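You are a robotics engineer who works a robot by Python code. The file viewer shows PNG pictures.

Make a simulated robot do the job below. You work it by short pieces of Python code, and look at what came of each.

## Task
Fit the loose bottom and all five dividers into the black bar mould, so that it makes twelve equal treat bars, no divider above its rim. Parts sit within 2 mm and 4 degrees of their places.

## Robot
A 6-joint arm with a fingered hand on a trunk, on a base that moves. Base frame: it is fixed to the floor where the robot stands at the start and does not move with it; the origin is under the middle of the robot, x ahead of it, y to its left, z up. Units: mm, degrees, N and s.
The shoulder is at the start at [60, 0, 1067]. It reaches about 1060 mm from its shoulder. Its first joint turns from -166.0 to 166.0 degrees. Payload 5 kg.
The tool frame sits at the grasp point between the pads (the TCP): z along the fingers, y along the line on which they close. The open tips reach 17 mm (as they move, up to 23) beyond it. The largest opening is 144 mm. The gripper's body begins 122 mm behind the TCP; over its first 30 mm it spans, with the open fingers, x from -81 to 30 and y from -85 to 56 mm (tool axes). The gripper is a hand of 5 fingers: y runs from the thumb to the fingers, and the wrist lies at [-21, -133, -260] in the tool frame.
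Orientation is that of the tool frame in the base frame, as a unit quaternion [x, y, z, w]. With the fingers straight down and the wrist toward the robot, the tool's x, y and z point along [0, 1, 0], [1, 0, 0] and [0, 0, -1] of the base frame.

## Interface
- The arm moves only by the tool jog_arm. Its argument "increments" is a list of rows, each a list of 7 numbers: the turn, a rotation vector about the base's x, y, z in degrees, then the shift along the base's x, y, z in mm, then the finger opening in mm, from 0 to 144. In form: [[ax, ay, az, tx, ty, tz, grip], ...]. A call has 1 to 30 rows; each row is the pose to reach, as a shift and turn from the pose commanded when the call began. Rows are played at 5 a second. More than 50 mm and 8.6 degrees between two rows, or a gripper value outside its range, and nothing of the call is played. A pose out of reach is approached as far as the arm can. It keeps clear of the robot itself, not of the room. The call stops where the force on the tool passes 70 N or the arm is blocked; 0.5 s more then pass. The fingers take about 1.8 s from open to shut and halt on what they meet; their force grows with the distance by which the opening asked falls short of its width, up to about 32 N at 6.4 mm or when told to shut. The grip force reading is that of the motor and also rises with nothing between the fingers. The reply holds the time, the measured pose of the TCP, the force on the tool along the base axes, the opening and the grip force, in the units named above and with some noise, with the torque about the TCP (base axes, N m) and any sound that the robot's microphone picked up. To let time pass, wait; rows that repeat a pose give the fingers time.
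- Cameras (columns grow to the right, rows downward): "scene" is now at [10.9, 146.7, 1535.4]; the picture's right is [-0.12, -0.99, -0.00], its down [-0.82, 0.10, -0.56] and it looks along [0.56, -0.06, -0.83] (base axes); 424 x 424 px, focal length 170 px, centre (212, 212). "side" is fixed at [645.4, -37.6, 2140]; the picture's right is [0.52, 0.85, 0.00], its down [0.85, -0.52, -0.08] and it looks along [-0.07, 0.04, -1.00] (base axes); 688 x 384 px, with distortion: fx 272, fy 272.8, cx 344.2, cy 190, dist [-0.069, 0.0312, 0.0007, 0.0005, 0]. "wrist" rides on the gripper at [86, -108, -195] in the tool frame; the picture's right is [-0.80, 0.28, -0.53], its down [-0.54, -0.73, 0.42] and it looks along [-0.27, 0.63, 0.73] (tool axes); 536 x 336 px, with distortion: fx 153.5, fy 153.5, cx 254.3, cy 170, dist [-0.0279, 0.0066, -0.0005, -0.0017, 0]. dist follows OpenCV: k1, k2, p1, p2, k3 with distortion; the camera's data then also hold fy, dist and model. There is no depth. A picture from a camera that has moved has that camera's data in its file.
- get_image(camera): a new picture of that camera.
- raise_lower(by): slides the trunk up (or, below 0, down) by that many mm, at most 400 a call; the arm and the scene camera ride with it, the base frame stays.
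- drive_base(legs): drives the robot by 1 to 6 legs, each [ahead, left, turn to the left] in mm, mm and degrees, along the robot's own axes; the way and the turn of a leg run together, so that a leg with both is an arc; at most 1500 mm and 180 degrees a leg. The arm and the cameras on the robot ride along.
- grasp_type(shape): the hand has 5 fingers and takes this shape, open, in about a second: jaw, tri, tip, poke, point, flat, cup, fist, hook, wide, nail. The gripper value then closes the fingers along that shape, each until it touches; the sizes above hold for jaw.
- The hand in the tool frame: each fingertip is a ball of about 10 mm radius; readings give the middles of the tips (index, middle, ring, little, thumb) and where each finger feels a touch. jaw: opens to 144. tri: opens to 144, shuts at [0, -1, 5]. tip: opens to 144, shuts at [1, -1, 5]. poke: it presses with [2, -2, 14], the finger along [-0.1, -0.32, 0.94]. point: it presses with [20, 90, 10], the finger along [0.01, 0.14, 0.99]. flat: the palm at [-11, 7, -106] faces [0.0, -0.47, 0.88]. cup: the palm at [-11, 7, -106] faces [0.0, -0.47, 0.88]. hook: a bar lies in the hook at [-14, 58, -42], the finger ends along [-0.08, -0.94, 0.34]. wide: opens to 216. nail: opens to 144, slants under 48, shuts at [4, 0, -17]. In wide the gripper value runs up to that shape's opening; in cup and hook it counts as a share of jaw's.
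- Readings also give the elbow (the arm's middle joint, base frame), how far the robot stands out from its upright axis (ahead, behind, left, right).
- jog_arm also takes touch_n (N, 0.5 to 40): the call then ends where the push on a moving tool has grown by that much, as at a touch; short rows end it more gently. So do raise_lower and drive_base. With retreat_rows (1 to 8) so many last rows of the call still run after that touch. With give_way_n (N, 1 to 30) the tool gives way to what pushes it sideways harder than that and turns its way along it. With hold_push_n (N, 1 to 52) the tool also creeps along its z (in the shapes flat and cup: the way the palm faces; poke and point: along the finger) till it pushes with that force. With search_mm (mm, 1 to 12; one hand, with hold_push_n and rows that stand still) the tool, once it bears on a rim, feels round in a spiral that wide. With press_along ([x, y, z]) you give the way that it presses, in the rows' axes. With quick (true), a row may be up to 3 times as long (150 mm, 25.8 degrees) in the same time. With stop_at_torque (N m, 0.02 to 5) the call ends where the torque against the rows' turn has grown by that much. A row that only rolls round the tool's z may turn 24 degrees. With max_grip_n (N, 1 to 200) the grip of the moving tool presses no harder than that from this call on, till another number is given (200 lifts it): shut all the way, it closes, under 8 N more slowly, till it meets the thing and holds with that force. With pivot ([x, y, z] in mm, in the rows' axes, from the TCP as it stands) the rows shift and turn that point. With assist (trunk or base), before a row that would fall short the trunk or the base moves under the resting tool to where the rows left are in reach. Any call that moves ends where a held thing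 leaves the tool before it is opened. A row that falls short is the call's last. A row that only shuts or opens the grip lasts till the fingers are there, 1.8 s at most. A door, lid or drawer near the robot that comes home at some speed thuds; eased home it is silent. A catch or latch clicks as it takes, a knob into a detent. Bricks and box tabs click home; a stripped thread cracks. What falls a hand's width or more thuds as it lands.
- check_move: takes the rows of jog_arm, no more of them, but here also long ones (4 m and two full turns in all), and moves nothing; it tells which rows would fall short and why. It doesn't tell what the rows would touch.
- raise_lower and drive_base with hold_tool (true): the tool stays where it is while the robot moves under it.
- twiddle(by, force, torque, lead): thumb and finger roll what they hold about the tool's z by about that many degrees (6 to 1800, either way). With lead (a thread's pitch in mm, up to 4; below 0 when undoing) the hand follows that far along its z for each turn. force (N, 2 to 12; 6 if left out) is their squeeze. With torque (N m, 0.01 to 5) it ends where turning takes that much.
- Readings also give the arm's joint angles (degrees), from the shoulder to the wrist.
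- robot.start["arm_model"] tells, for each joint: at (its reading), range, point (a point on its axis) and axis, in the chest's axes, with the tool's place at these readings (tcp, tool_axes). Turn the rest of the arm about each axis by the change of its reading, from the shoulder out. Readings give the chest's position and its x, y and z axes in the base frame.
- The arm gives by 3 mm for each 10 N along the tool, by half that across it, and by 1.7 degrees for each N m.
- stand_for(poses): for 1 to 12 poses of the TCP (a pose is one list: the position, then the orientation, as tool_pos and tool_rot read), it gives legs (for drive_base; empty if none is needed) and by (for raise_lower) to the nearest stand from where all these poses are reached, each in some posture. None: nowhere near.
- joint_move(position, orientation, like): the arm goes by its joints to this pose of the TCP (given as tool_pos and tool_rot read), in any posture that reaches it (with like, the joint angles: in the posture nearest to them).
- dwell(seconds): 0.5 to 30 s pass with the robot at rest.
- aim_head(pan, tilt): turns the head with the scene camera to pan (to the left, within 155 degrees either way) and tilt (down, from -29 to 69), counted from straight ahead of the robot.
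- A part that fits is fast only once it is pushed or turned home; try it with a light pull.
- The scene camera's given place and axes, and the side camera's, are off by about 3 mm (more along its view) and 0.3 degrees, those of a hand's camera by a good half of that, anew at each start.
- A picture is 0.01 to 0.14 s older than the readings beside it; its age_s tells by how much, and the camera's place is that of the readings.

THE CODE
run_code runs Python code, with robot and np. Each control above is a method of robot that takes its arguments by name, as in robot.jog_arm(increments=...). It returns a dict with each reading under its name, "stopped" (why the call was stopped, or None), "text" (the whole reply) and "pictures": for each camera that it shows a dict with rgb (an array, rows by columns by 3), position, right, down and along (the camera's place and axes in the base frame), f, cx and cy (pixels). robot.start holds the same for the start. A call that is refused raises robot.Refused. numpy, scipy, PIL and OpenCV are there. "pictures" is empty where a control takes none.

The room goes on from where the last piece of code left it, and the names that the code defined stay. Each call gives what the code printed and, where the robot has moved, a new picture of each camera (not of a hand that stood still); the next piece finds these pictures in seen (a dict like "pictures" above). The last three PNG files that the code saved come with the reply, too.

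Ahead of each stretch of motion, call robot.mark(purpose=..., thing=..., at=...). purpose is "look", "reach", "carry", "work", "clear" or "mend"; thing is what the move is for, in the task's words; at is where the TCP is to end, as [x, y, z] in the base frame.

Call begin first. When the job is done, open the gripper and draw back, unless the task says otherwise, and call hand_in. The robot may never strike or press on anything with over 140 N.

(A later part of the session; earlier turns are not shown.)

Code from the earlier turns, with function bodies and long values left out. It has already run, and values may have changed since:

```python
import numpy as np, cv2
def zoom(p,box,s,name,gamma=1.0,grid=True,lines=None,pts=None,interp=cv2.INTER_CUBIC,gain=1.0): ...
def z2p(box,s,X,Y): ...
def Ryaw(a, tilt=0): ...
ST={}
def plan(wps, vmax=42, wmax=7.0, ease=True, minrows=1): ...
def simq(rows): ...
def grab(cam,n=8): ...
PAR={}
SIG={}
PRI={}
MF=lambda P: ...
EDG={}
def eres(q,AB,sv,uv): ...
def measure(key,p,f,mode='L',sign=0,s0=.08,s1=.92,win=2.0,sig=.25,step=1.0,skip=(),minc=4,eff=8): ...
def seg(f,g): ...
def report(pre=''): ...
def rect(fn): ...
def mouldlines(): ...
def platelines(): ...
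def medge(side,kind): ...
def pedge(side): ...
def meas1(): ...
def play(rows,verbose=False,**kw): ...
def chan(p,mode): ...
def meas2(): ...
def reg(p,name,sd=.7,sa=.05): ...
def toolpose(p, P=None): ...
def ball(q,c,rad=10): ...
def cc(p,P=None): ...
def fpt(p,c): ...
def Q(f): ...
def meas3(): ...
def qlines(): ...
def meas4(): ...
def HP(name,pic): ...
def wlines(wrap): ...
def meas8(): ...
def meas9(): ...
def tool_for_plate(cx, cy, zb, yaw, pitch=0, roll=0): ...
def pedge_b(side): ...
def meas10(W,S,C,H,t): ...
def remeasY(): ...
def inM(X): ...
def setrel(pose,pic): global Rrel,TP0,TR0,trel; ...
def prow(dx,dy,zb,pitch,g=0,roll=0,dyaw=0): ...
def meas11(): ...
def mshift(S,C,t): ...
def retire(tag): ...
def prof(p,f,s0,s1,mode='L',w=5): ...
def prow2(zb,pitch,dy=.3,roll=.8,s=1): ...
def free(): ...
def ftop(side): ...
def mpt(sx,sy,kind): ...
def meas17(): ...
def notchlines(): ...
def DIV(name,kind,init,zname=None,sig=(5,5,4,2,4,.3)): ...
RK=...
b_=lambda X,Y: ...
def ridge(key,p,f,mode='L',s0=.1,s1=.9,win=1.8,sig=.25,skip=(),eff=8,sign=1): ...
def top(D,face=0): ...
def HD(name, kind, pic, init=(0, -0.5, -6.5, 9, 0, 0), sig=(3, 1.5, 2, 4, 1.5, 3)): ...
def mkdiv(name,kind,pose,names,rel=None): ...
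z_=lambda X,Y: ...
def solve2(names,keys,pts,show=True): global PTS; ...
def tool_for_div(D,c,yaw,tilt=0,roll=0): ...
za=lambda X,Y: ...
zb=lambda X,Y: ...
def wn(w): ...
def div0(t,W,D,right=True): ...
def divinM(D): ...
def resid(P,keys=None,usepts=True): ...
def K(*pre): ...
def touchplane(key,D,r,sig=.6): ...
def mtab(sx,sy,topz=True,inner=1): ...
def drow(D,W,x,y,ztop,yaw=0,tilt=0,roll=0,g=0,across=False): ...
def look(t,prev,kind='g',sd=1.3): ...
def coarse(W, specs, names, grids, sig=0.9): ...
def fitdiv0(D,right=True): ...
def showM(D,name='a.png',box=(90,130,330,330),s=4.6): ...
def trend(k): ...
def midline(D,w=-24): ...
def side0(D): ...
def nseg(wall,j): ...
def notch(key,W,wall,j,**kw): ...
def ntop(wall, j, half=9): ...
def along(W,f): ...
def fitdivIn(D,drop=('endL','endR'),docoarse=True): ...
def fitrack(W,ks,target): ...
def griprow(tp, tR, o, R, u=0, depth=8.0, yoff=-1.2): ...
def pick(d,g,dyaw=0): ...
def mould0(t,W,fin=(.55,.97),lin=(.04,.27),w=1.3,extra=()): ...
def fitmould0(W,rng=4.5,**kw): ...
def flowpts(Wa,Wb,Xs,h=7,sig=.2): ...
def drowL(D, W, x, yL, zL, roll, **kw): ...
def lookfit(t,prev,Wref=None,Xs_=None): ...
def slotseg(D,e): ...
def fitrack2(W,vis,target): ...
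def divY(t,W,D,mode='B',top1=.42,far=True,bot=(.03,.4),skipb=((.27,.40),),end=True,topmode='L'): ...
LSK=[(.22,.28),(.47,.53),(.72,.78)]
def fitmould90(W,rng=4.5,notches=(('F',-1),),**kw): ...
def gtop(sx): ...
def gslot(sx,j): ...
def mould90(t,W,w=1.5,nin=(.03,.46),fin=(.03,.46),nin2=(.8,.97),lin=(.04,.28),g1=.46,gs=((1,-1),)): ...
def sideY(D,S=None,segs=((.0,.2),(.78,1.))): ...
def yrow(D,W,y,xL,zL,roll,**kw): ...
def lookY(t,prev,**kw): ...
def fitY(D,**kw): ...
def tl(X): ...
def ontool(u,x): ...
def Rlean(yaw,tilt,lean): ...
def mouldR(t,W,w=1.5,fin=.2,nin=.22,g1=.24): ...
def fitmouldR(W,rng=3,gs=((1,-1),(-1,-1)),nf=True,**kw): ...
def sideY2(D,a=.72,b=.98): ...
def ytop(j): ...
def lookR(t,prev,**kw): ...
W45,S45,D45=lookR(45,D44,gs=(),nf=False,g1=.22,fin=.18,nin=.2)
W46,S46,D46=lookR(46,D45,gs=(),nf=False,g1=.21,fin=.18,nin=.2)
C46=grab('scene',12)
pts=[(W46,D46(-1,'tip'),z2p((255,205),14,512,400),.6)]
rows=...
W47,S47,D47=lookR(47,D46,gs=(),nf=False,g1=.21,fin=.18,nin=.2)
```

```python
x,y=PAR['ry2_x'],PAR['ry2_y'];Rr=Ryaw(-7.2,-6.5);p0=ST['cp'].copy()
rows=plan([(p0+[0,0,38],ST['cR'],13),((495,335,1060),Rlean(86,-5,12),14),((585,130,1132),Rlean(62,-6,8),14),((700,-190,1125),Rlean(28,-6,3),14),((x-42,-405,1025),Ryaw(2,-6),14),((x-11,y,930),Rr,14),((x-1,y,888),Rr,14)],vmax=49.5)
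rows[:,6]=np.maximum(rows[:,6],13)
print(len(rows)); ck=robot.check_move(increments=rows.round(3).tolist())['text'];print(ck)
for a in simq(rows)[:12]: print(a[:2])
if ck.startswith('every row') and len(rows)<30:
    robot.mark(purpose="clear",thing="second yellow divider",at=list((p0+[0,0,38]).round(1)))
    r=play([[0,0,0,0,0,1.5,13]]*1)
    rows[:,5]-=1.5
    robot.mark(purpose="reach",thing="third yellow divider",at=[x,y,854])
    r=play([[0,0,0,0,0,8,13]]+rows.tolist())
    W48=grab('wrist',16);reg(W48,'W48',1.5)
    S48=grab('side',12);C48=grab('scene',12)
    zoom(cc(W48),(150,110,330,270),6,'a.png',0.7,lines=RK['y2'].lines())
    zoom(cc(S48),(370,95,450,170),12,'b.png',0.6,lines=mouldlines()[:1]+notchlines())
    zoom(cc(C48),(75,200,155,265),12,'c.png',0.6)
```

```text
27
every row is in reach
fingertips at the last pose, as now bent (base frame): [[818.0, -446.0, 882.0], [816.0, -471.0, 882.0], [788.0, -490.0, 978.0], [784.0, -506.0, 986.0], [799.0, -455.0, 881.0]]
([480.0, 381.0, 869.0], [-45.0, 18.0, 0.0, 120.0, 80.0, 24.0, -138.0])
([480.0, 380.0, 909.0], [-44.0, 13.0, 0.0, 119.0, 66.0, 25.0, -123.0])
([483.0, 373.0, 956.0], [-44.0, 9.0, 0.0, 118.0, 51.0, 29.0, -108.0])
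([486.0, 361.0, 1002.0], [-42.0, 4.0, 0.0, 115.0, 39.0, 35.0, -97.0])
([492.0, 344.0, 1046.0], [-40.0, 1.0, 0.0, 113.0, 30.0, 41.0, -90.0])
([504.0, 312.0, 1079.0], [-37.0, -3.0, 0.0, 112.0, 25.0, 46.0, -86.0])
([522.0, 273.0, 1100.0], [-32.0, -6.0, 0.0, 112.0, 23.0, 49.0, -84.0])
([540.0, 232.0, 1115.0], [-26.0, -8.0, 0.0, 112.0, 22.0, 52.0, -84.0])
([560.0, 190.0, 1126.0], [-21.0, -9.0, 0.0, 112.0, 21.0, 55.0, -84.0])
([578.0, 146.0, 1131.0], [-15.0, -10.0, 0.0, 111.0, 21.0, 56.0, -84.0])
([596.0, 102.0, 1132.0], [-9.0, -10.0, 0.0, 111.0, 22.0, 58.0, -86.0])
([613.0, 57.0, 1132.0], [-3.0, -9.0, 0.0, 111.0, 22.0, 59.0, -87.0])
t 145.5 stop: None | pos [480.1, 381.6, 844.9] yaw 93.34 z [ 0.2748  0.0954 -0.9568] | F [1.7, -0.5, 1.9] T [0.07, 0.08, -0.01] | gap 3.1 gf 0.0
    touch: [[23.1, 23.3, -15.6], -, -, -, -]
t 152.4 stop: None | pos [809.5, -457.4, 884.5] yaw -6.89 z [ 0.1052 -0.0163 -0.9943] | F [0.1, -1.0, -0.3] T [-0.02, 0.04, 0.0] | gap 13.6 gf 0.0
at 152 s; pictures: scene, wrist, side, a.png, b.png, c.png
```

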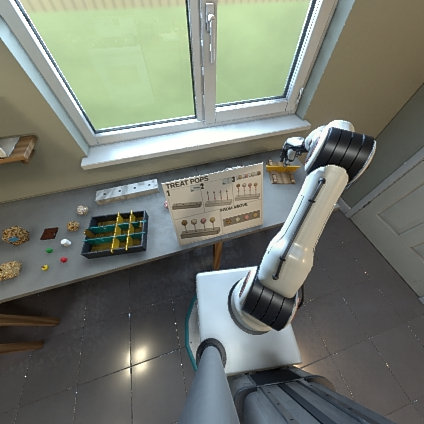

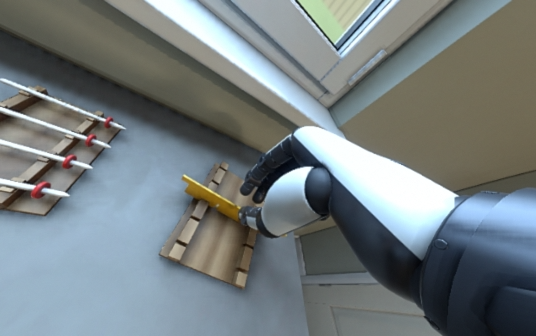

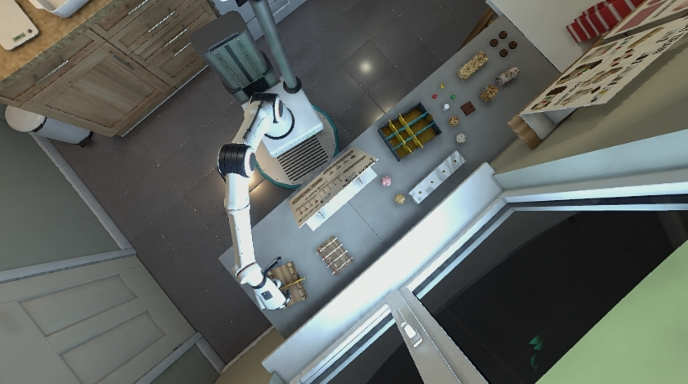

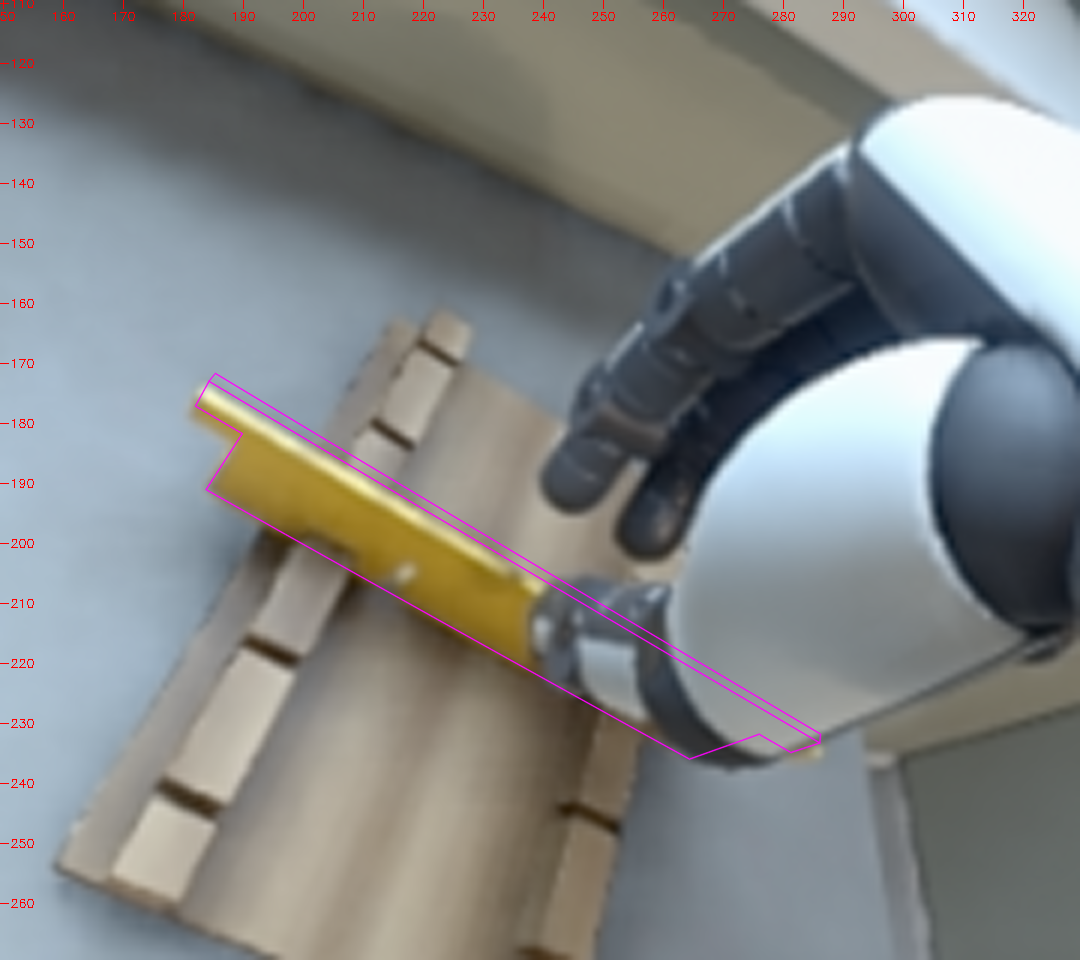

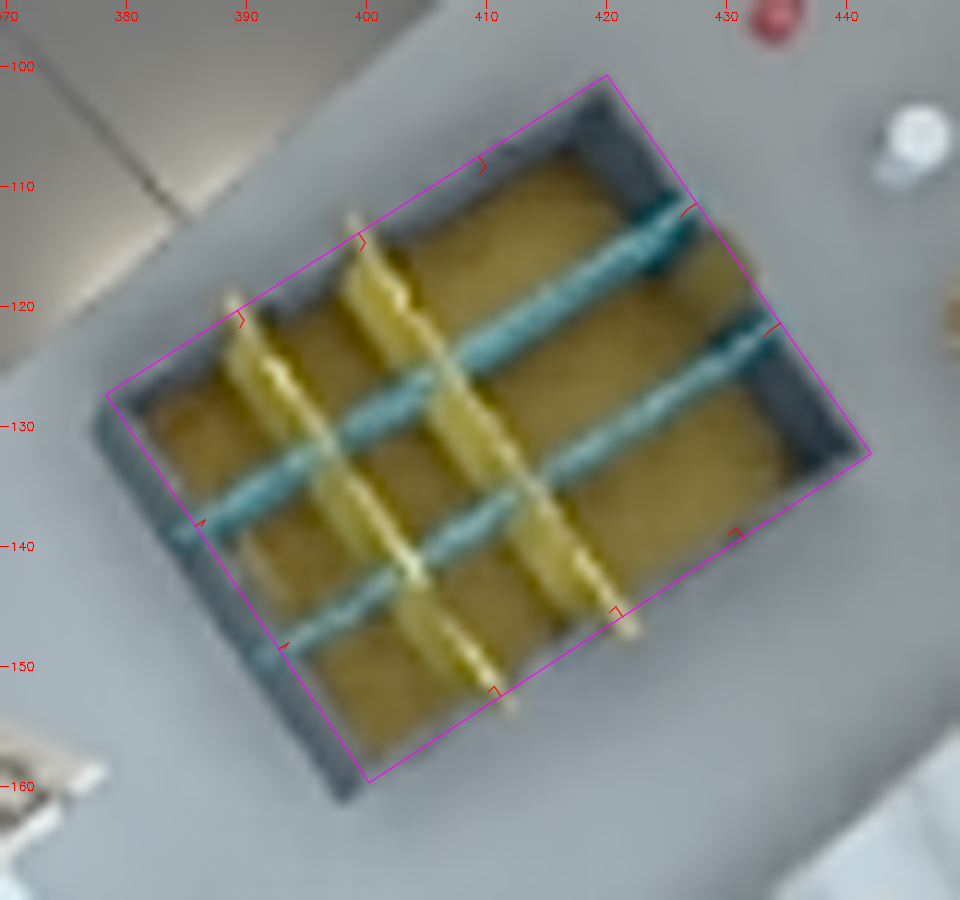

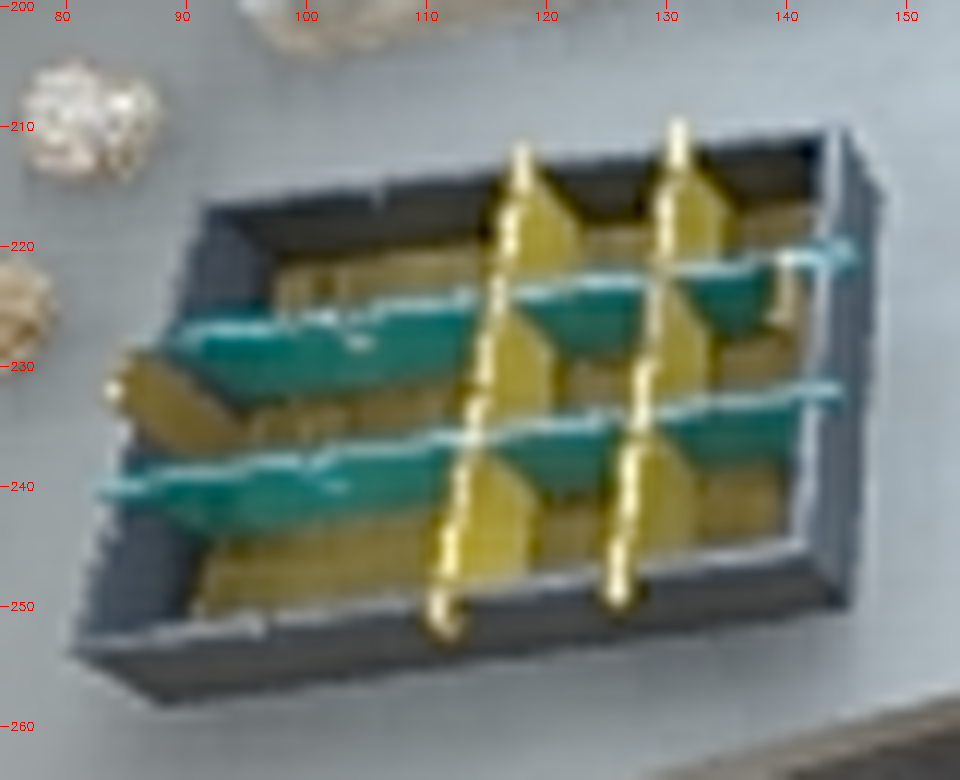

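```python
def chk(S,C,js=(-1,0)):
    for j in js:
        for nm,a,b in(('n',.03,.3),('f',.7,.97)):
            ridge(f'Zs{j}{nm}',S,ytop(j),'L',s0=a,s1=b,win=1.5);ridge(f'Zc{j}{nm}',C,ytop(j),'L',s0=a,s1=b,win=1.5)
    report('Zs');print();report('Zc');print()
    for k in K('Z'): EDG.pop(k)
chk(S48,C48)
PAR['ry2_x']-=3;PAR['ry2_tilt']=-4
tp,tR,o,R=fitrack2(W48,{'y2':(.5,1)},'y2')
print('normal in tool frame',(R[:,0]@tR).round(3),'long axis',(R[:,1]@tR).round(3))
zoom(cc(W48),(170,155,300,250),8,'a.png',0.7,lines=RK['y2'].lines())
```

```text
Zs-1n:n11 m+0.00 s0.16 | Zs-1f:n10 m-0.05 s0.27 | Zs0n:n11 m-0.10 s0.19 | Zs0f:n11 m+0.00 s0.15 | 

Zc-1n:n11 m+0.10 s0.18 | Zc-1f:n9 m-0.20 s0.23 | Zc0n:n12 m-0.05 s0.15 | Zc0f:n10 m-0.25 s0.18 | 

rms 0.57 W48_dx=0.74±0.96 W48_dy=-0.47±0.87 W48_dz=0.18±0.69 W48_ax=0.00±0.05 W48_ay=-0.00±0.05 W48_az=-0.00±0.05 ry2_x=806.68±0.89 ry2_y=-455.91±0.85 ry2_yaw=-7.00±0.24 ry2_tilt=-3.95±0.40
W48ry2:n61 m-0.10 s0.39 | W48ay2:n5 m+0.00 s0.05 | W48ty2:n3 m+0.07 s0.07 | W48ey2:n4 m-0.08 s0.11 | W48by2:n6 m+0.06 s0.10 | 
tool [ 806.6 -456.6  886.2] divider [ 806.7 -455.9  858. ] yaw diff -0.09
normal in tool frame [-0.001  0.999  0.039] long axis [ 1.     0.002 -0.004]
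at 152 s; pictures: a.png
```

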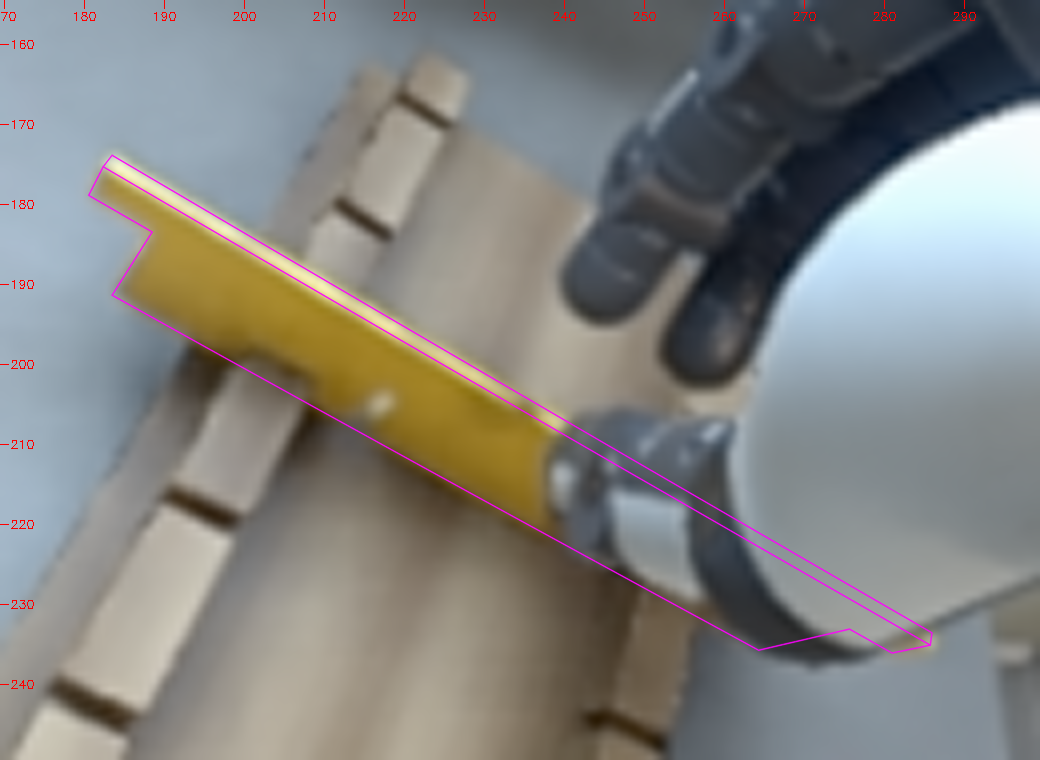

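```python
d=griprow(tp,tR,o,R,0,3.5,yoff=-.3)+[1.0,0,0];print(d.round(1))
robot.mark(purpose="reach",thing="third yellow divider",at=list((ST['cp']+d).round(1)))
r=pick(d,14)
if r['stopped'] is None:
    r=play([[0,0,0,0,0,0,0]],max_grip_n=14,verbose=True)
W49=grab('wrist',16);reg(W49,'W49',1.5)
D49=HD('d49','y',W49,init=(0,0,-4,4.5,0,0),sig=(3,1.5,2,3,.4,1.0));D49.pic=W49;D49.r=ST['r']
touchplane('W49dtouch',D49,D49.r)
sp=[(top(D49,-1),'Y',1,.03,.4),(seg(D49(1,'inner'),D49(1,'bot')),'Y',-1,.1,.9),(seg(D49(1,'tipb'),D49(1,'inner')),'Y',-1,.1,.9),(seg(D49(1,'bot'),D49(-1,'bot')),'Y',-1,.01,.1)]
for i in range(4):
    divY('W49d',W49,D49,bot=(.015,.08),skipb=());solve2(D49.names,K('W49d'),[],show=i==3)
report('W49d')
zoom(cc(W49),(175,150,310,245),8,'a.png',0.7,lines=D49.lines()+[np.array(slotseg(D49,1)(PAR))])
```

```text
[  1.4   0.7 -31.7]
t 154.1 stop: None | pos [809.4, -456.2, 854.3] yaw -6.82 z [ 0.1053 -0.0133 -0.9944] | F [0.2, -0.6, -0.3] T [-0.01, -0.01, -0.01] | gap 13.6 gf 0.0
: [[13.1, 17.5, 5.4], [-13.2, 16.6, 4.8], [-34.9, -10.5, -79.1], [-51.9, -11.7, -88.0], [-0.5, -17.8, 3.8]]

clock: 155.6
tool_pos: [809.5, -456.2, 854.6]
tool_rot: [0.747, 0.663, 0.033, 0.041]
ft_force: [0.5, -1.0, -0.1]
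mean force: [-0.31, 0.12, 0.04]
torque: [0.03, 0.0, -0.03]
finger_gap: 0.4
gripper_force: 14.1
shape: tri
fingertips: [[11.9, 8.3, 6.7], [-13.1, 9.2, 5.4], [-35.1, -10.1, -86.7], [-50.6, -10.6, -94.6], [0.3, -11.3, 4.3]]
touch: [[12.3, 0.8, 5.3], [-13.1, 1.1, 3.9], -, -, [-0.4, -2.0, 4.4]]
joint angles: [34.7, 44.1, 0.0, 79.1, 41.4, 28.6, -74.2]
elbow: [344.8, -247.8, 1292.2]
joints allow a turn about the tool's z of: [10.0, -60.0]
trunk travel left (down, up): [-476.0, 114.0]
robot x, y, heading: [59.9, -92.4, 0.2]
stands out: [810.0, 319.0, 319.0, 454.0]
chest position: [61.1, -95.5, 1066.1]
chest axes: [[1.0, 0.0031, -0.0014], [-0.0031, 1.0, 0.0008], [0.0014, -0.0007, 1.0]]
head pan, tilt: [-6.6, 55.8]
rms 0.2 d49x=-1.71±0.22 d49y=0.56±0.35 d49z=-4.53±0.69 d49a=5.40±0.30 d49b=0.06±0.33 d49c=0.41±0.23
W49dtop:n56 m+0.00 s0.05 | W49dbot:n7 m+0.05 s0.07 | W49dendL:n8 m-0.08 s0.09 | W49dearL:n6 m-0.05 s0.07 | W49dtipL:n3 m+0.12 s0.08 | W49dearR:n4 m+0.00 s0.04 | W49dtipR:n4 m-0.06 s0.10 |
at 156 s; pictures: scene, wrist, side, a.png
```

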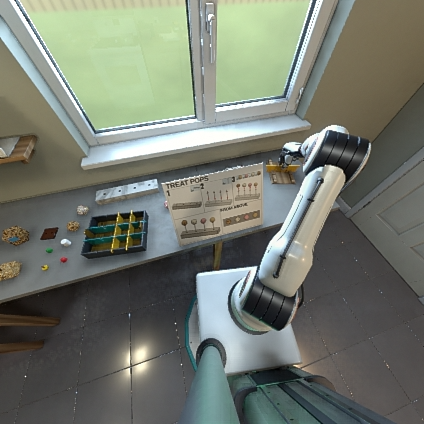

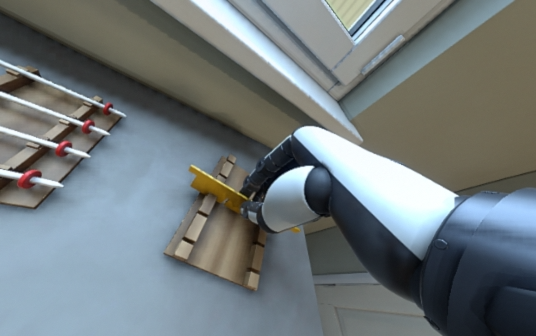

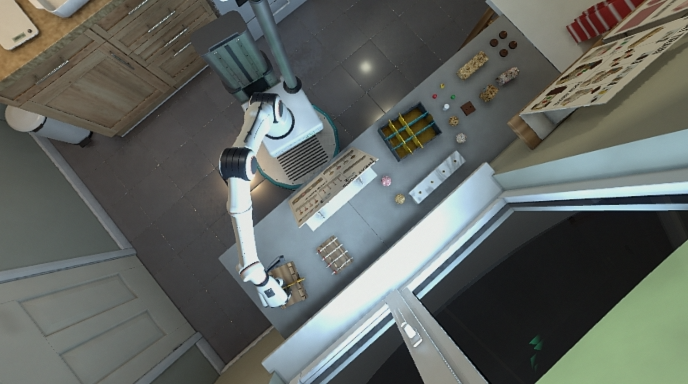

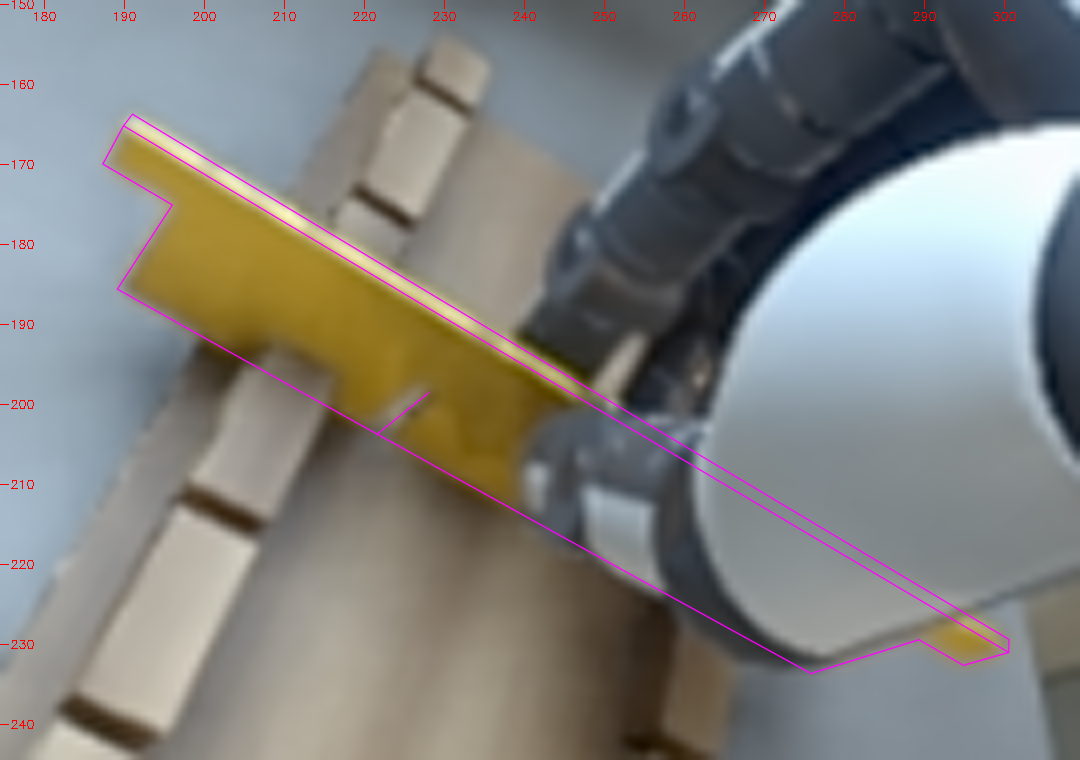

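```python
ph,Re=tool_for_div(D49,MF(PAR)([0.3,60,117]),PAR['myaw']+90,0,-1.5);print(ph.round(1))
p0=ST['cp'].copy()
rows=plan([(p0+[0,0,50],ST['cR'],0),((780,-400,1050),Ryaw(7,-6),0),((695,-190,1152),Ryaw(32,-6),0),((590,140,1156),Ryaw(62,-6),0),((510,385,1085),Ryaw(84,-6),0),(ph+[3,-10,58],Re,0),(ph,Re,0)],vmax=48.5)
last=rows[-1].copy();last[5]-=50
print(len(rows));ck=robot.check_move(increments=(rows.round(3).tolist()+[last.round(3).tolist()])[-30:])['text'];print(ck)
for a in simq(rows)[::3]: print(a[:2])
if ck.startswith('every row') and len(rows)<=30:
    robot.mark(purpose="carry",thing="third yellow divider",at=list((ph-[0,0,49]).round(1)))
    r=play(([[0,0,0,0,0,7,0]] if len(rows)<30 else [])+rows.tolist(),verbose=True)
    W50,S50,D50=look(50,D49,'y',2.0);C50=grab('scene',12)
    for a in 'xyz': PAR['W50_a'+a]=PRI['W50_a'+a]=PAR['W40_a'+a];PAR['W50_d'+a]=PAR['W40_d'+a]
    zoom(cc(W50),(70,130,330,336),4.4,'a.png',0.6,lines=D50.lines()+mouldlines()[:2]+notchlines())
    zoom(cc(S50),(360,75,460,175),9,'b.png',0.6,lines=D50.lines()[1:])
    zoom(cc(C50),(50,170,170,270),9,'c.png',0.6,lines=D50.lines()[1:])
```

```text
[474.  501.5 913.7]
29
every row is in reach
fingertips at the last pose, as now bent (base frame): [[462.0, 510.0, 858.0], [487.0, 512.0, 860.0], [507.0, 484.0, 950.0], [523.0, 484.0, 959.0], [475.0, 491.0, 859.0]]
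([810.0, -456.0, 878.0], [35.0, 43.0, 0.0, 78.0, 37.0, 31.0, -71.0])
([794.0, -427.0, 1008.0], [35.0, 32.0, 0.0, 76.0, 25.0, 48.0, -70.0])
([751.0, -334.0, 1104.0], [32.0, 20.0, 0.0, 80.0, 21.0, 64.0, -82.0])
([702.0, -209.0, 1150.0], [25.0, 8.0, 0.0, 89.0, 20.0, 72.0, -88.0])
([656.0, -74.0, 1154.0], [14.0, -1.0, 0.0, 99.0, 20.0, 72.0, -90.0])
([614.0, 62.0, 1156.0], [-2.0, -5.0, 0.0, 103.0, 20.0, 70.0, -86.0])
([571.0, 198.0, 1151.0], [-18.0, -3.0, 0.0, 102.0, 20.0, 66.0, -82.0])
([528.0, 328.0, 1112.0], [-33.0, 5.0, 0.0, 99.0, 23.0, 59.0, -80.0])
([491.0, 445.0, 1041.0], [-44.0, 17.0, 0.0, 93.0, 28.0, 52.0, -82.0])
([474.0, 500.0, 930.0], [-49.0, 29.0, 0.0, 93.0, 40.0, 40.0, -90.0])
clock: 162.7
tool_pos: [475.2, 502.8, 913.5]
tool_rot: [-0.014, 0.999, 0.05, 0.013]
ft_force: [0.3, -0.3, -0.8]
torque: [0.0, 0.02, 0.0]
finger_gap: 0.3
gripper_force: 13.8
shape: tri
fingertips: [[11.9, 8.3, 6.7], [-13.1, 9.2, 5.4], [-34.4, -6.1, -93.8], [-52.0, -7.4, -99.8], [0.3, -11.3, 4.3]]
touch: [[11.7, 0.8, 5.5], [-12.6, 1.2, 4.3], -, -, [0.2, -1.6, 3.7]]
joint angles: [-49.2, 29.9, 0.0, 93.5, 43.7, 38.7, -92.8]
elbow: [255.6, 64.7, 1355.3]
joints allow a turn about the tool's z of: [20.0, -80.0]
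trunk travel left (down, up): [-476.0, 114.0]
robot x, y, heading: [59.9, -92.4, 0.2]
stands out: [502.0, 319.0, 659.0, 319.0]
chest position: [60.3, -91.6, 1067.7]
chest axes: [[1.0, 0.0031, -0.0007], [-0.0031, 1.0, -0.0019], [0.0007, 0.0019, 1.0]]
head pan, tilt: [-6.6, 55.8]
at 163 s; pictures: scene, wrist, side, a.png, b.png, c.png
```

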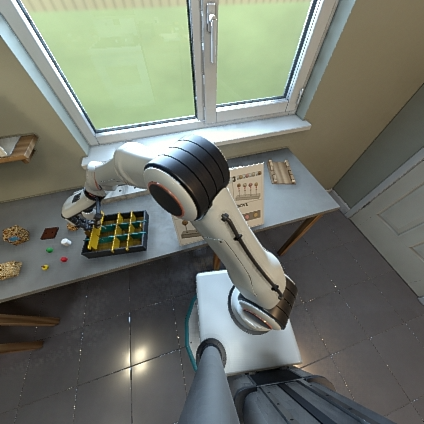

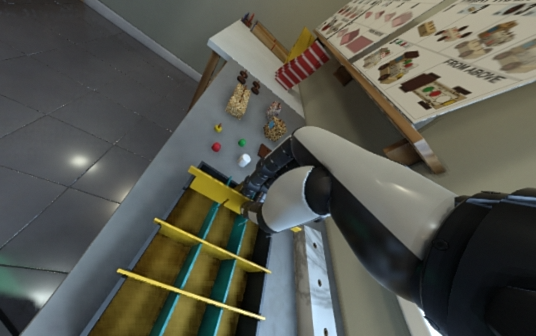

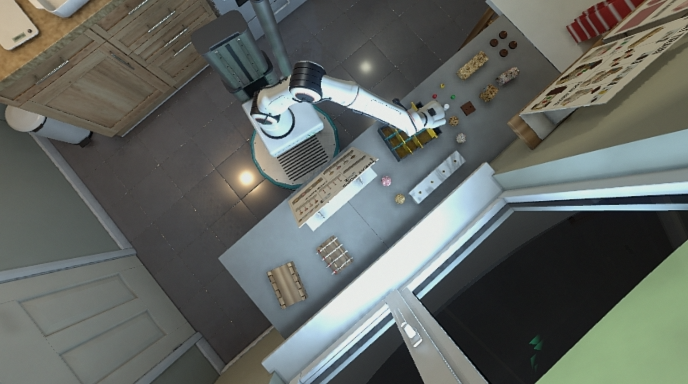

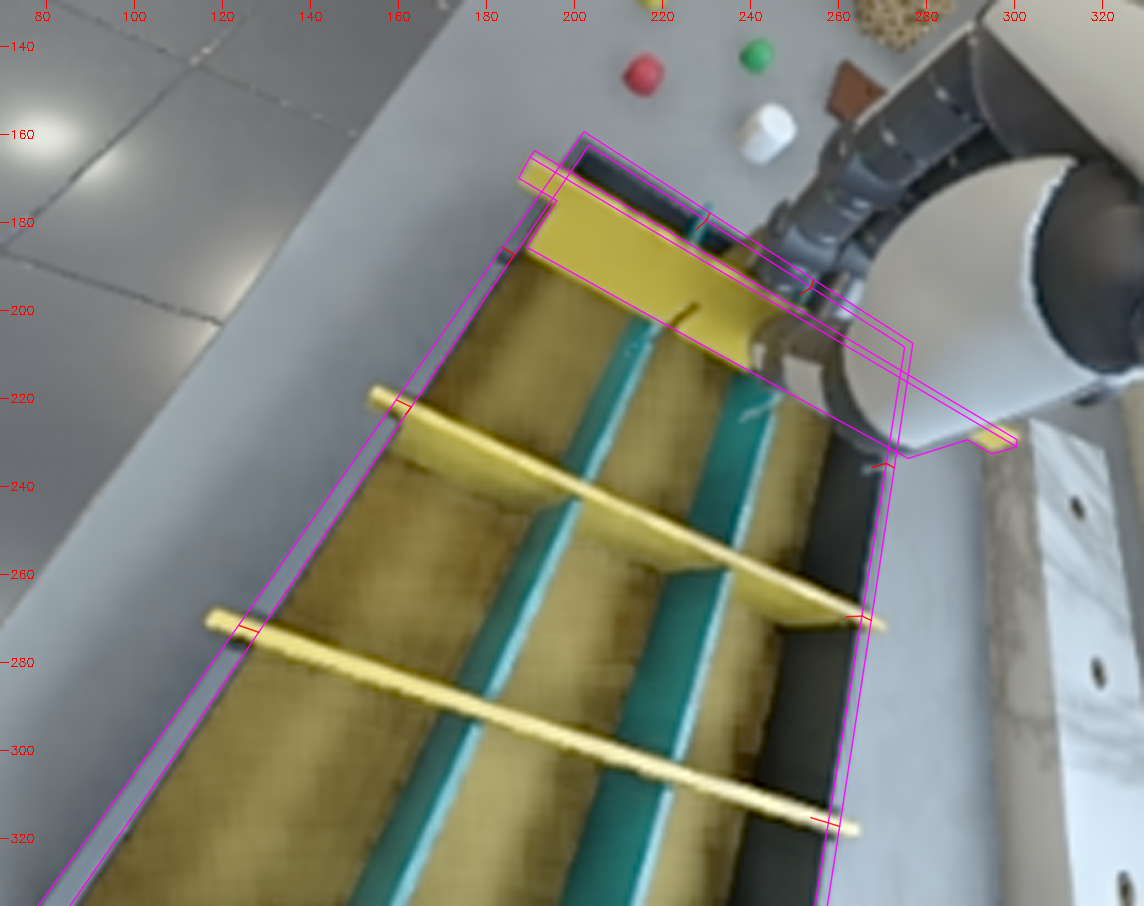

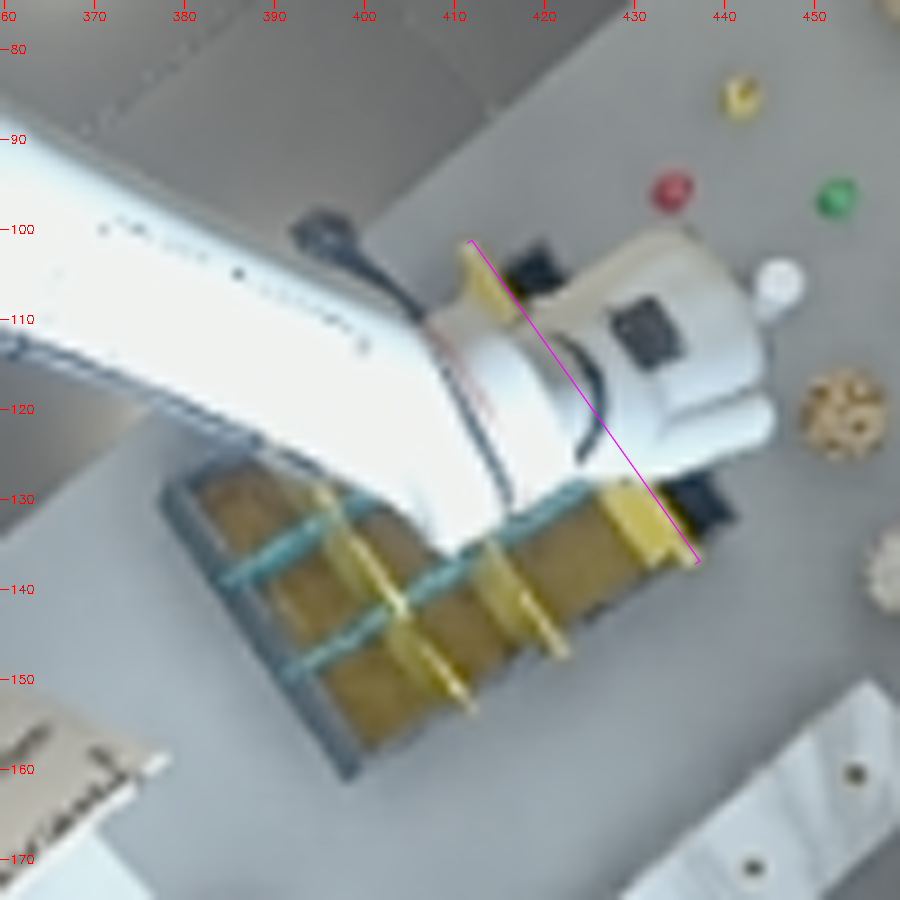

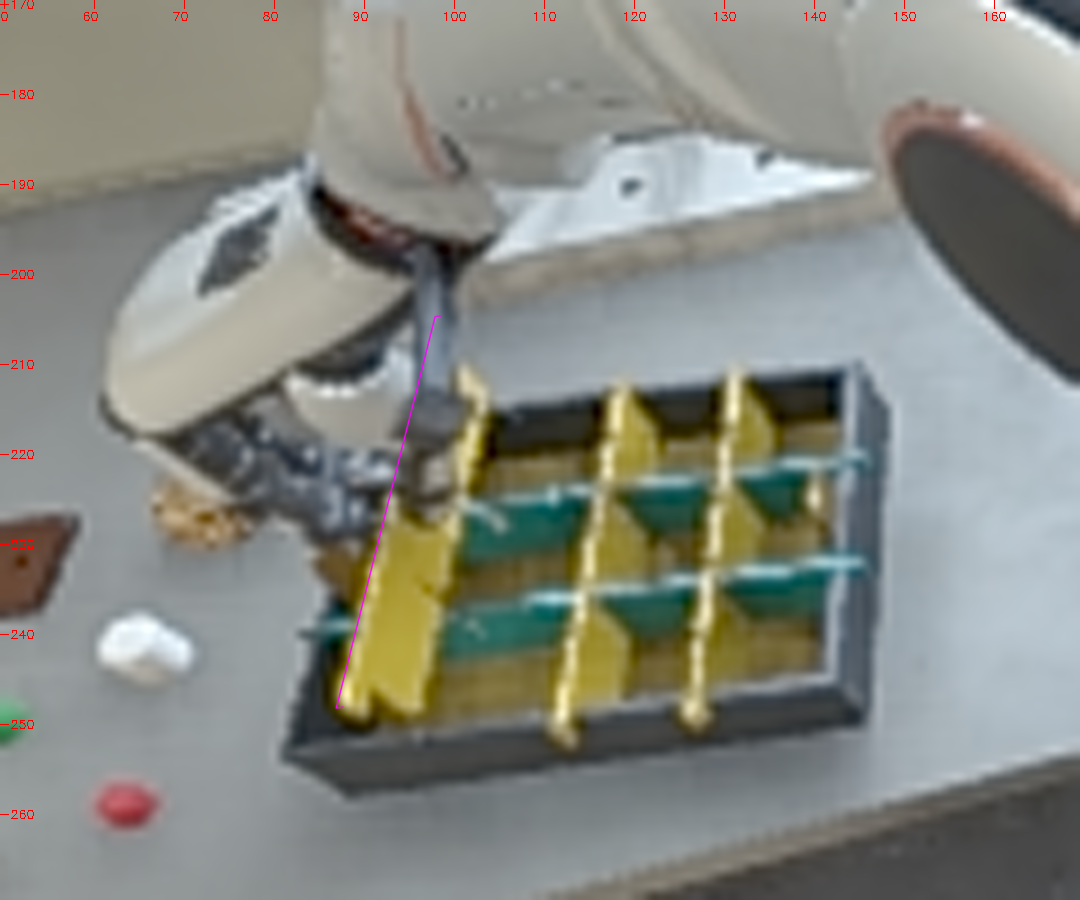

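```python
def mouldL(t,W,w=1.5,s0=.26,fin=.71,nin=.71,g1=.69,lin=True,gs=((1,1),),nf=True,ys=(0,-1)):
    for k in K(t): EDG.pop(k,None)
    measure(t+'Fin',W,medge('F','in'),sign=1,s0=s0+.03,s1=fin,skip=LSK,win=w,sig=.2)
    measure(t+'Nin',W,medge('N','in'),'B',sign=-1,s0=s0-.12,s1=nin,skip=LSK,win=w,sig=.3)
    if lin: measure(t+'Lin',W,medge('L','in'),sign=-1,s0=.04,s1=.28,win=w,sig=.25,eff=5)
    for sx in(-1,1): ridge(t+f'g{sx}',W,gtop(sx),'B',s0=s0+.05,s1=g1,skip=[(.245,.31),(.47,.53)],sig=.25,eff=3)
    for j in ys: ridge(t+f'y{j}',W,ytop(j),'L',s0=.03,s1=.97 if j==0 else .6,skip=[(.32,.39),(.61,.68)],sig=.3,eff=3,win=2.2)
    for sx,j in gs: ridge(t+f'gs{sx}{j}',W,gslot(sx,j),'R',s0=.35,s1=.9,sig=.3,eff=2)
    if nf: notch(t+'nF',W,'F',1)
def fitmouldL(W,**kw):
    w=W['id']
    for a in 'xy': SIG[w+'_d'+a]=3
    SIG[w+'_dz']=1.2
    for a in 'xyz': SIG[w+'_a'+a]=.2
    for i in range(4): mouldL(w+'m',W,**kw);solve2(wn(w),K(w+'m'),[],show=i==3)
    report(w+'m')
fitmouldL(W50)
touchplane('W50dtouch',D50,D50.r);SIG['d50b']=1;SIG['d50c']=1
fitY(D50,mode='R',bot=(.03,.42),skipb=((.22,.40),))
def ext(D,C):
    w=D.pic['id'];sideY(D,segs=((0,.2),(.78,1)))
    measure(w+'sC1',C,top(D,1),'Y',s0=.03,s1=.3,win=1.5,sig=.12,eff=4);measure(w+'sC2',C,seg(D(1,'bot'),D(-1,'bot')),'Y',s0=.03,s1=.3,win=1.5,sig=.12,eff=4)
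    report(w+'s')
ext(D50,C50)
zoom(cc(W50),(140,150,310,290),6.4,'a.png',0.6,lines=D50.lines()+mouldlines()[1:2]+notchlines())
zoom(cc(S50),(400,90,450,145),16,'b.png',0.7,lines=D50.lines())
```

```text
rms 0.38 W50_dx=-2.14±0.60 W50_dy=4.85±0.80 W50_dz=-1.54±0.55 W50_ax=1.02±0.15 W50_ay=0.16±0.16 W50_az=0.69±0.10
W50mFin:n58 m-0.05 s0.30 | W50mNin:n107 m-0.17 s0.13 | W50mLin:n23 m+0.35 s0.08 | W50mg-1:n63 m+0.30 s0.13 | W50mg1:n59 m+0.20 s0.24 | W50my0:n105 m-0.40 s0.09 | W50my-1:n87 m+0.20 s0.53 | W50mgs11:n4 m-0.00 s0.11 | W50mnF:n3 m+0.10 s0.17 | 
rms 0.26 d50x=-2.28±0.27 d50y=0.83±0.33 d50z=-4.33±0.61 d50a=5.97±0.27 d50b=0.44±0.47 d50c=1.55±0.29
W50dtop:n56 m-0.00 s0.10 | W50dbot:n23 m-0.02 s0.04 | W50dendL:n8 m-0.10 s0.09 | W50dearL:n6 m+0.09 s0.09 | W50dtipL:n3 m+0.20 s0.05 | W50dearR:n4 m-0.10 s0.06 | W50dtipR:n4 m-0.06 s0.12 | 
top mid [  0.5  62.4 114.8] | L inner,bot [-88.4  60.9  99.2] [-87.4  60.1  63.5] | R inner,bot [ 90.2  63.4 104.3] [91.2 62.6 68.7] | yaw 90.78 tilt 1.29 roll -1.64
W50sS0:n8 m+0.20 s0.12 | W50sS1:n10 m+0.08 s0.15 | W50sC1:n13 m+0.47 s0.16 | W50sC2:n10 m+0.25 s0.13 |
at 163 s; pictures: a.png, b.png
```

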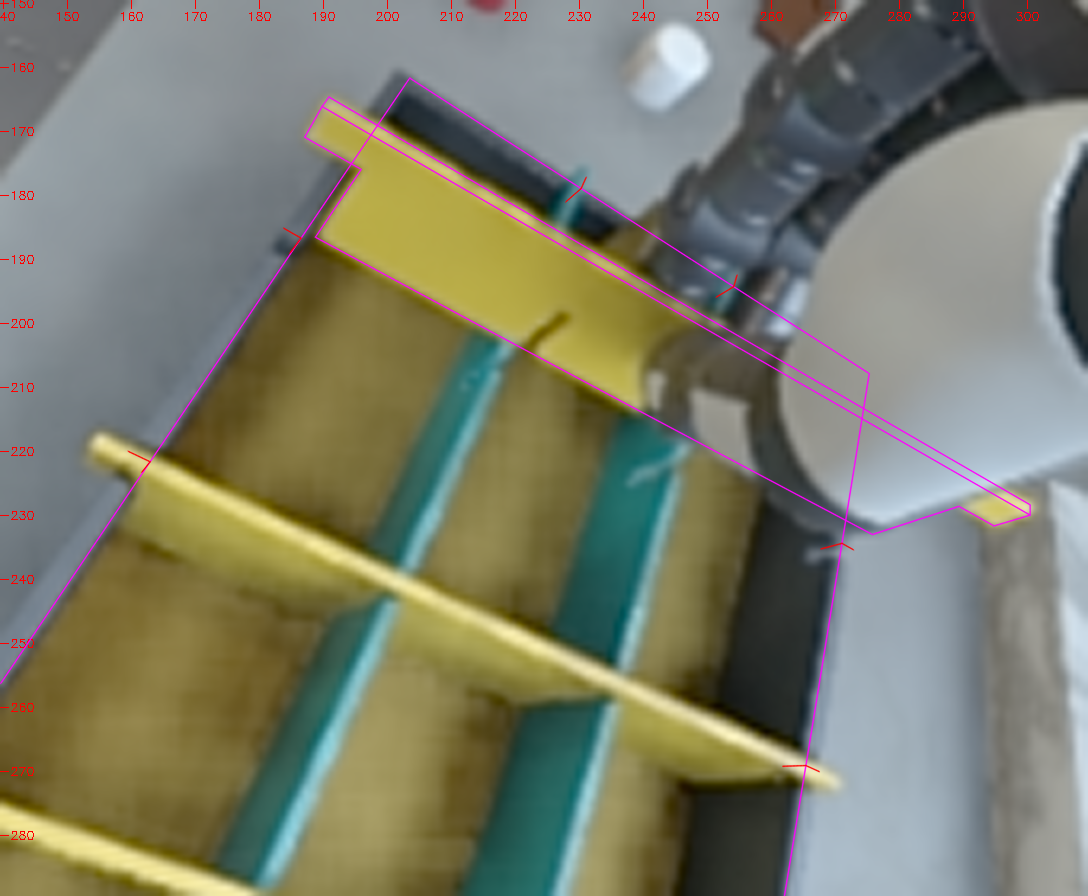

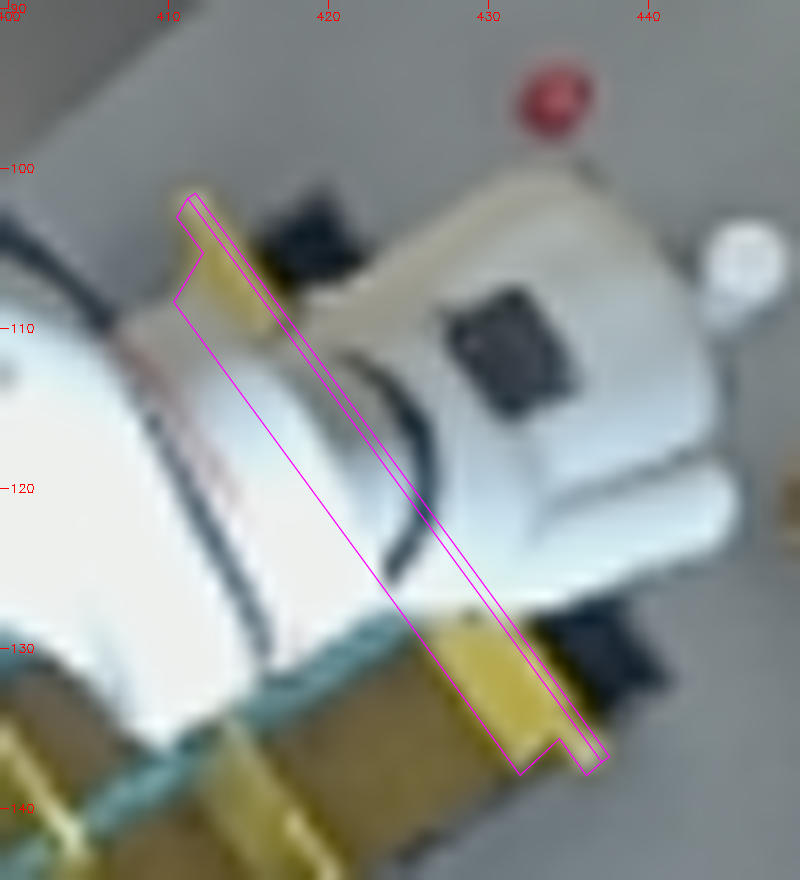

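```python
def joint(D,C,mk,dk,n=3):
    W=D.pic;w=W['id']
    for a in 'xyz': SIG[w+'_a'+a]=.12
    for i in range(n):
        mouldL(w+'m',W,**mk);divY(w+'d',W,D,**dk);sideY(D,segs=((0,.2),(.78,1)))
        measure(w+'sC1',C,top(D,1),'Y',s0=.03,s1=.3,win=1.5,sig=.15,eff=3);measure(w+'sC2',C,seg(D(1,'bot'),D(-1,'bot')),'Y',s0=.03,s1=.3,win=1.5,sig=.15,eff=3)
        if not dk.get('bot'): EDG.pop(w+'sC2',None)
        solve2(wn(w)+D.names,K(w+'m')+K(w+'d')+K(w+'s'),[],show=i==n-1)
    report(w+'m');report(w+'d');report(w+'s');print();divinM(D)
joint(D50,C50,dict(s0=.36,ys=(0,)),dict(mode='R',bot=(.03,.42),skipb=((.22,.40),)))
print('tool',inM(toolpose(W50)[0]).round(1))
zoom(cc(W50),(140,150,310,290),6.4,'a.png',0.6,lines=D50.lines()+mouldlines()[1:2]+notchlines())
```

```text
rms 0.51 W50_dx=-1.78±0.59 W50_dy=6.15±0.86 W50_dz=-0.54±0.45 W50_ax=1.23±0.18 W50_ay=0.33±0.12 W50_az=0.59±0.10 d50x=-2.32±0.25 d50y=0.79±0.30 d50z=-4.43±0.56 d50a=5.97±0.24 d50b=0.54±0.44 d50c=1.56±0.27
W50mFin:n39 m+0.05 s0.30 | W50mNin:n79 m-0.14 s0.12 | W50mLin:n23 m+0.55 s0.07 | W50mg-1:n41 m+0.20 s0.09 | W50mg1:n39 m+0.20 s0.18 | W50my0:n105 m-0.19 s0.12 | W50mgs11:n4 m+0.04 s0.11 | W50mnF:n3 m+0.19 s0.16 | 
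W50dtop:n56 m-0.10 s0.11 | W50dbot:n23 m-0.04 s0.04 | W50dendL:n8 m-0.10 s0.09 | W50dearL:n6 m+0.02 s0.10 | W50dtipL:n3 m+0.19 s0.04 | W50dearR:n4 m-0.15 s0.06 | W50dtipR:n4 m-0.08 s0.13 | 
W50sS0:n8 m+0.04 s0.11 | W50sS1:n10 m+0.01 s0.15 | W50sC1:n13 m+0.25 s0.15 | W50sC2:n10 m+0.11 s0.13 | 

top mid [  0.8  62.8 115.2] | L inner,bot [-88.2  61.4 100. ] [-87.3  60.4  64.3] | R inner,bot [ 90.4  63.6 104.4] [91.3 62.6 68.7] | yaw 90.68 tilt 1.50 roll -1.41
tool [ -1.4  62.4 110.7]
at 163 s; pictures: a.png
```

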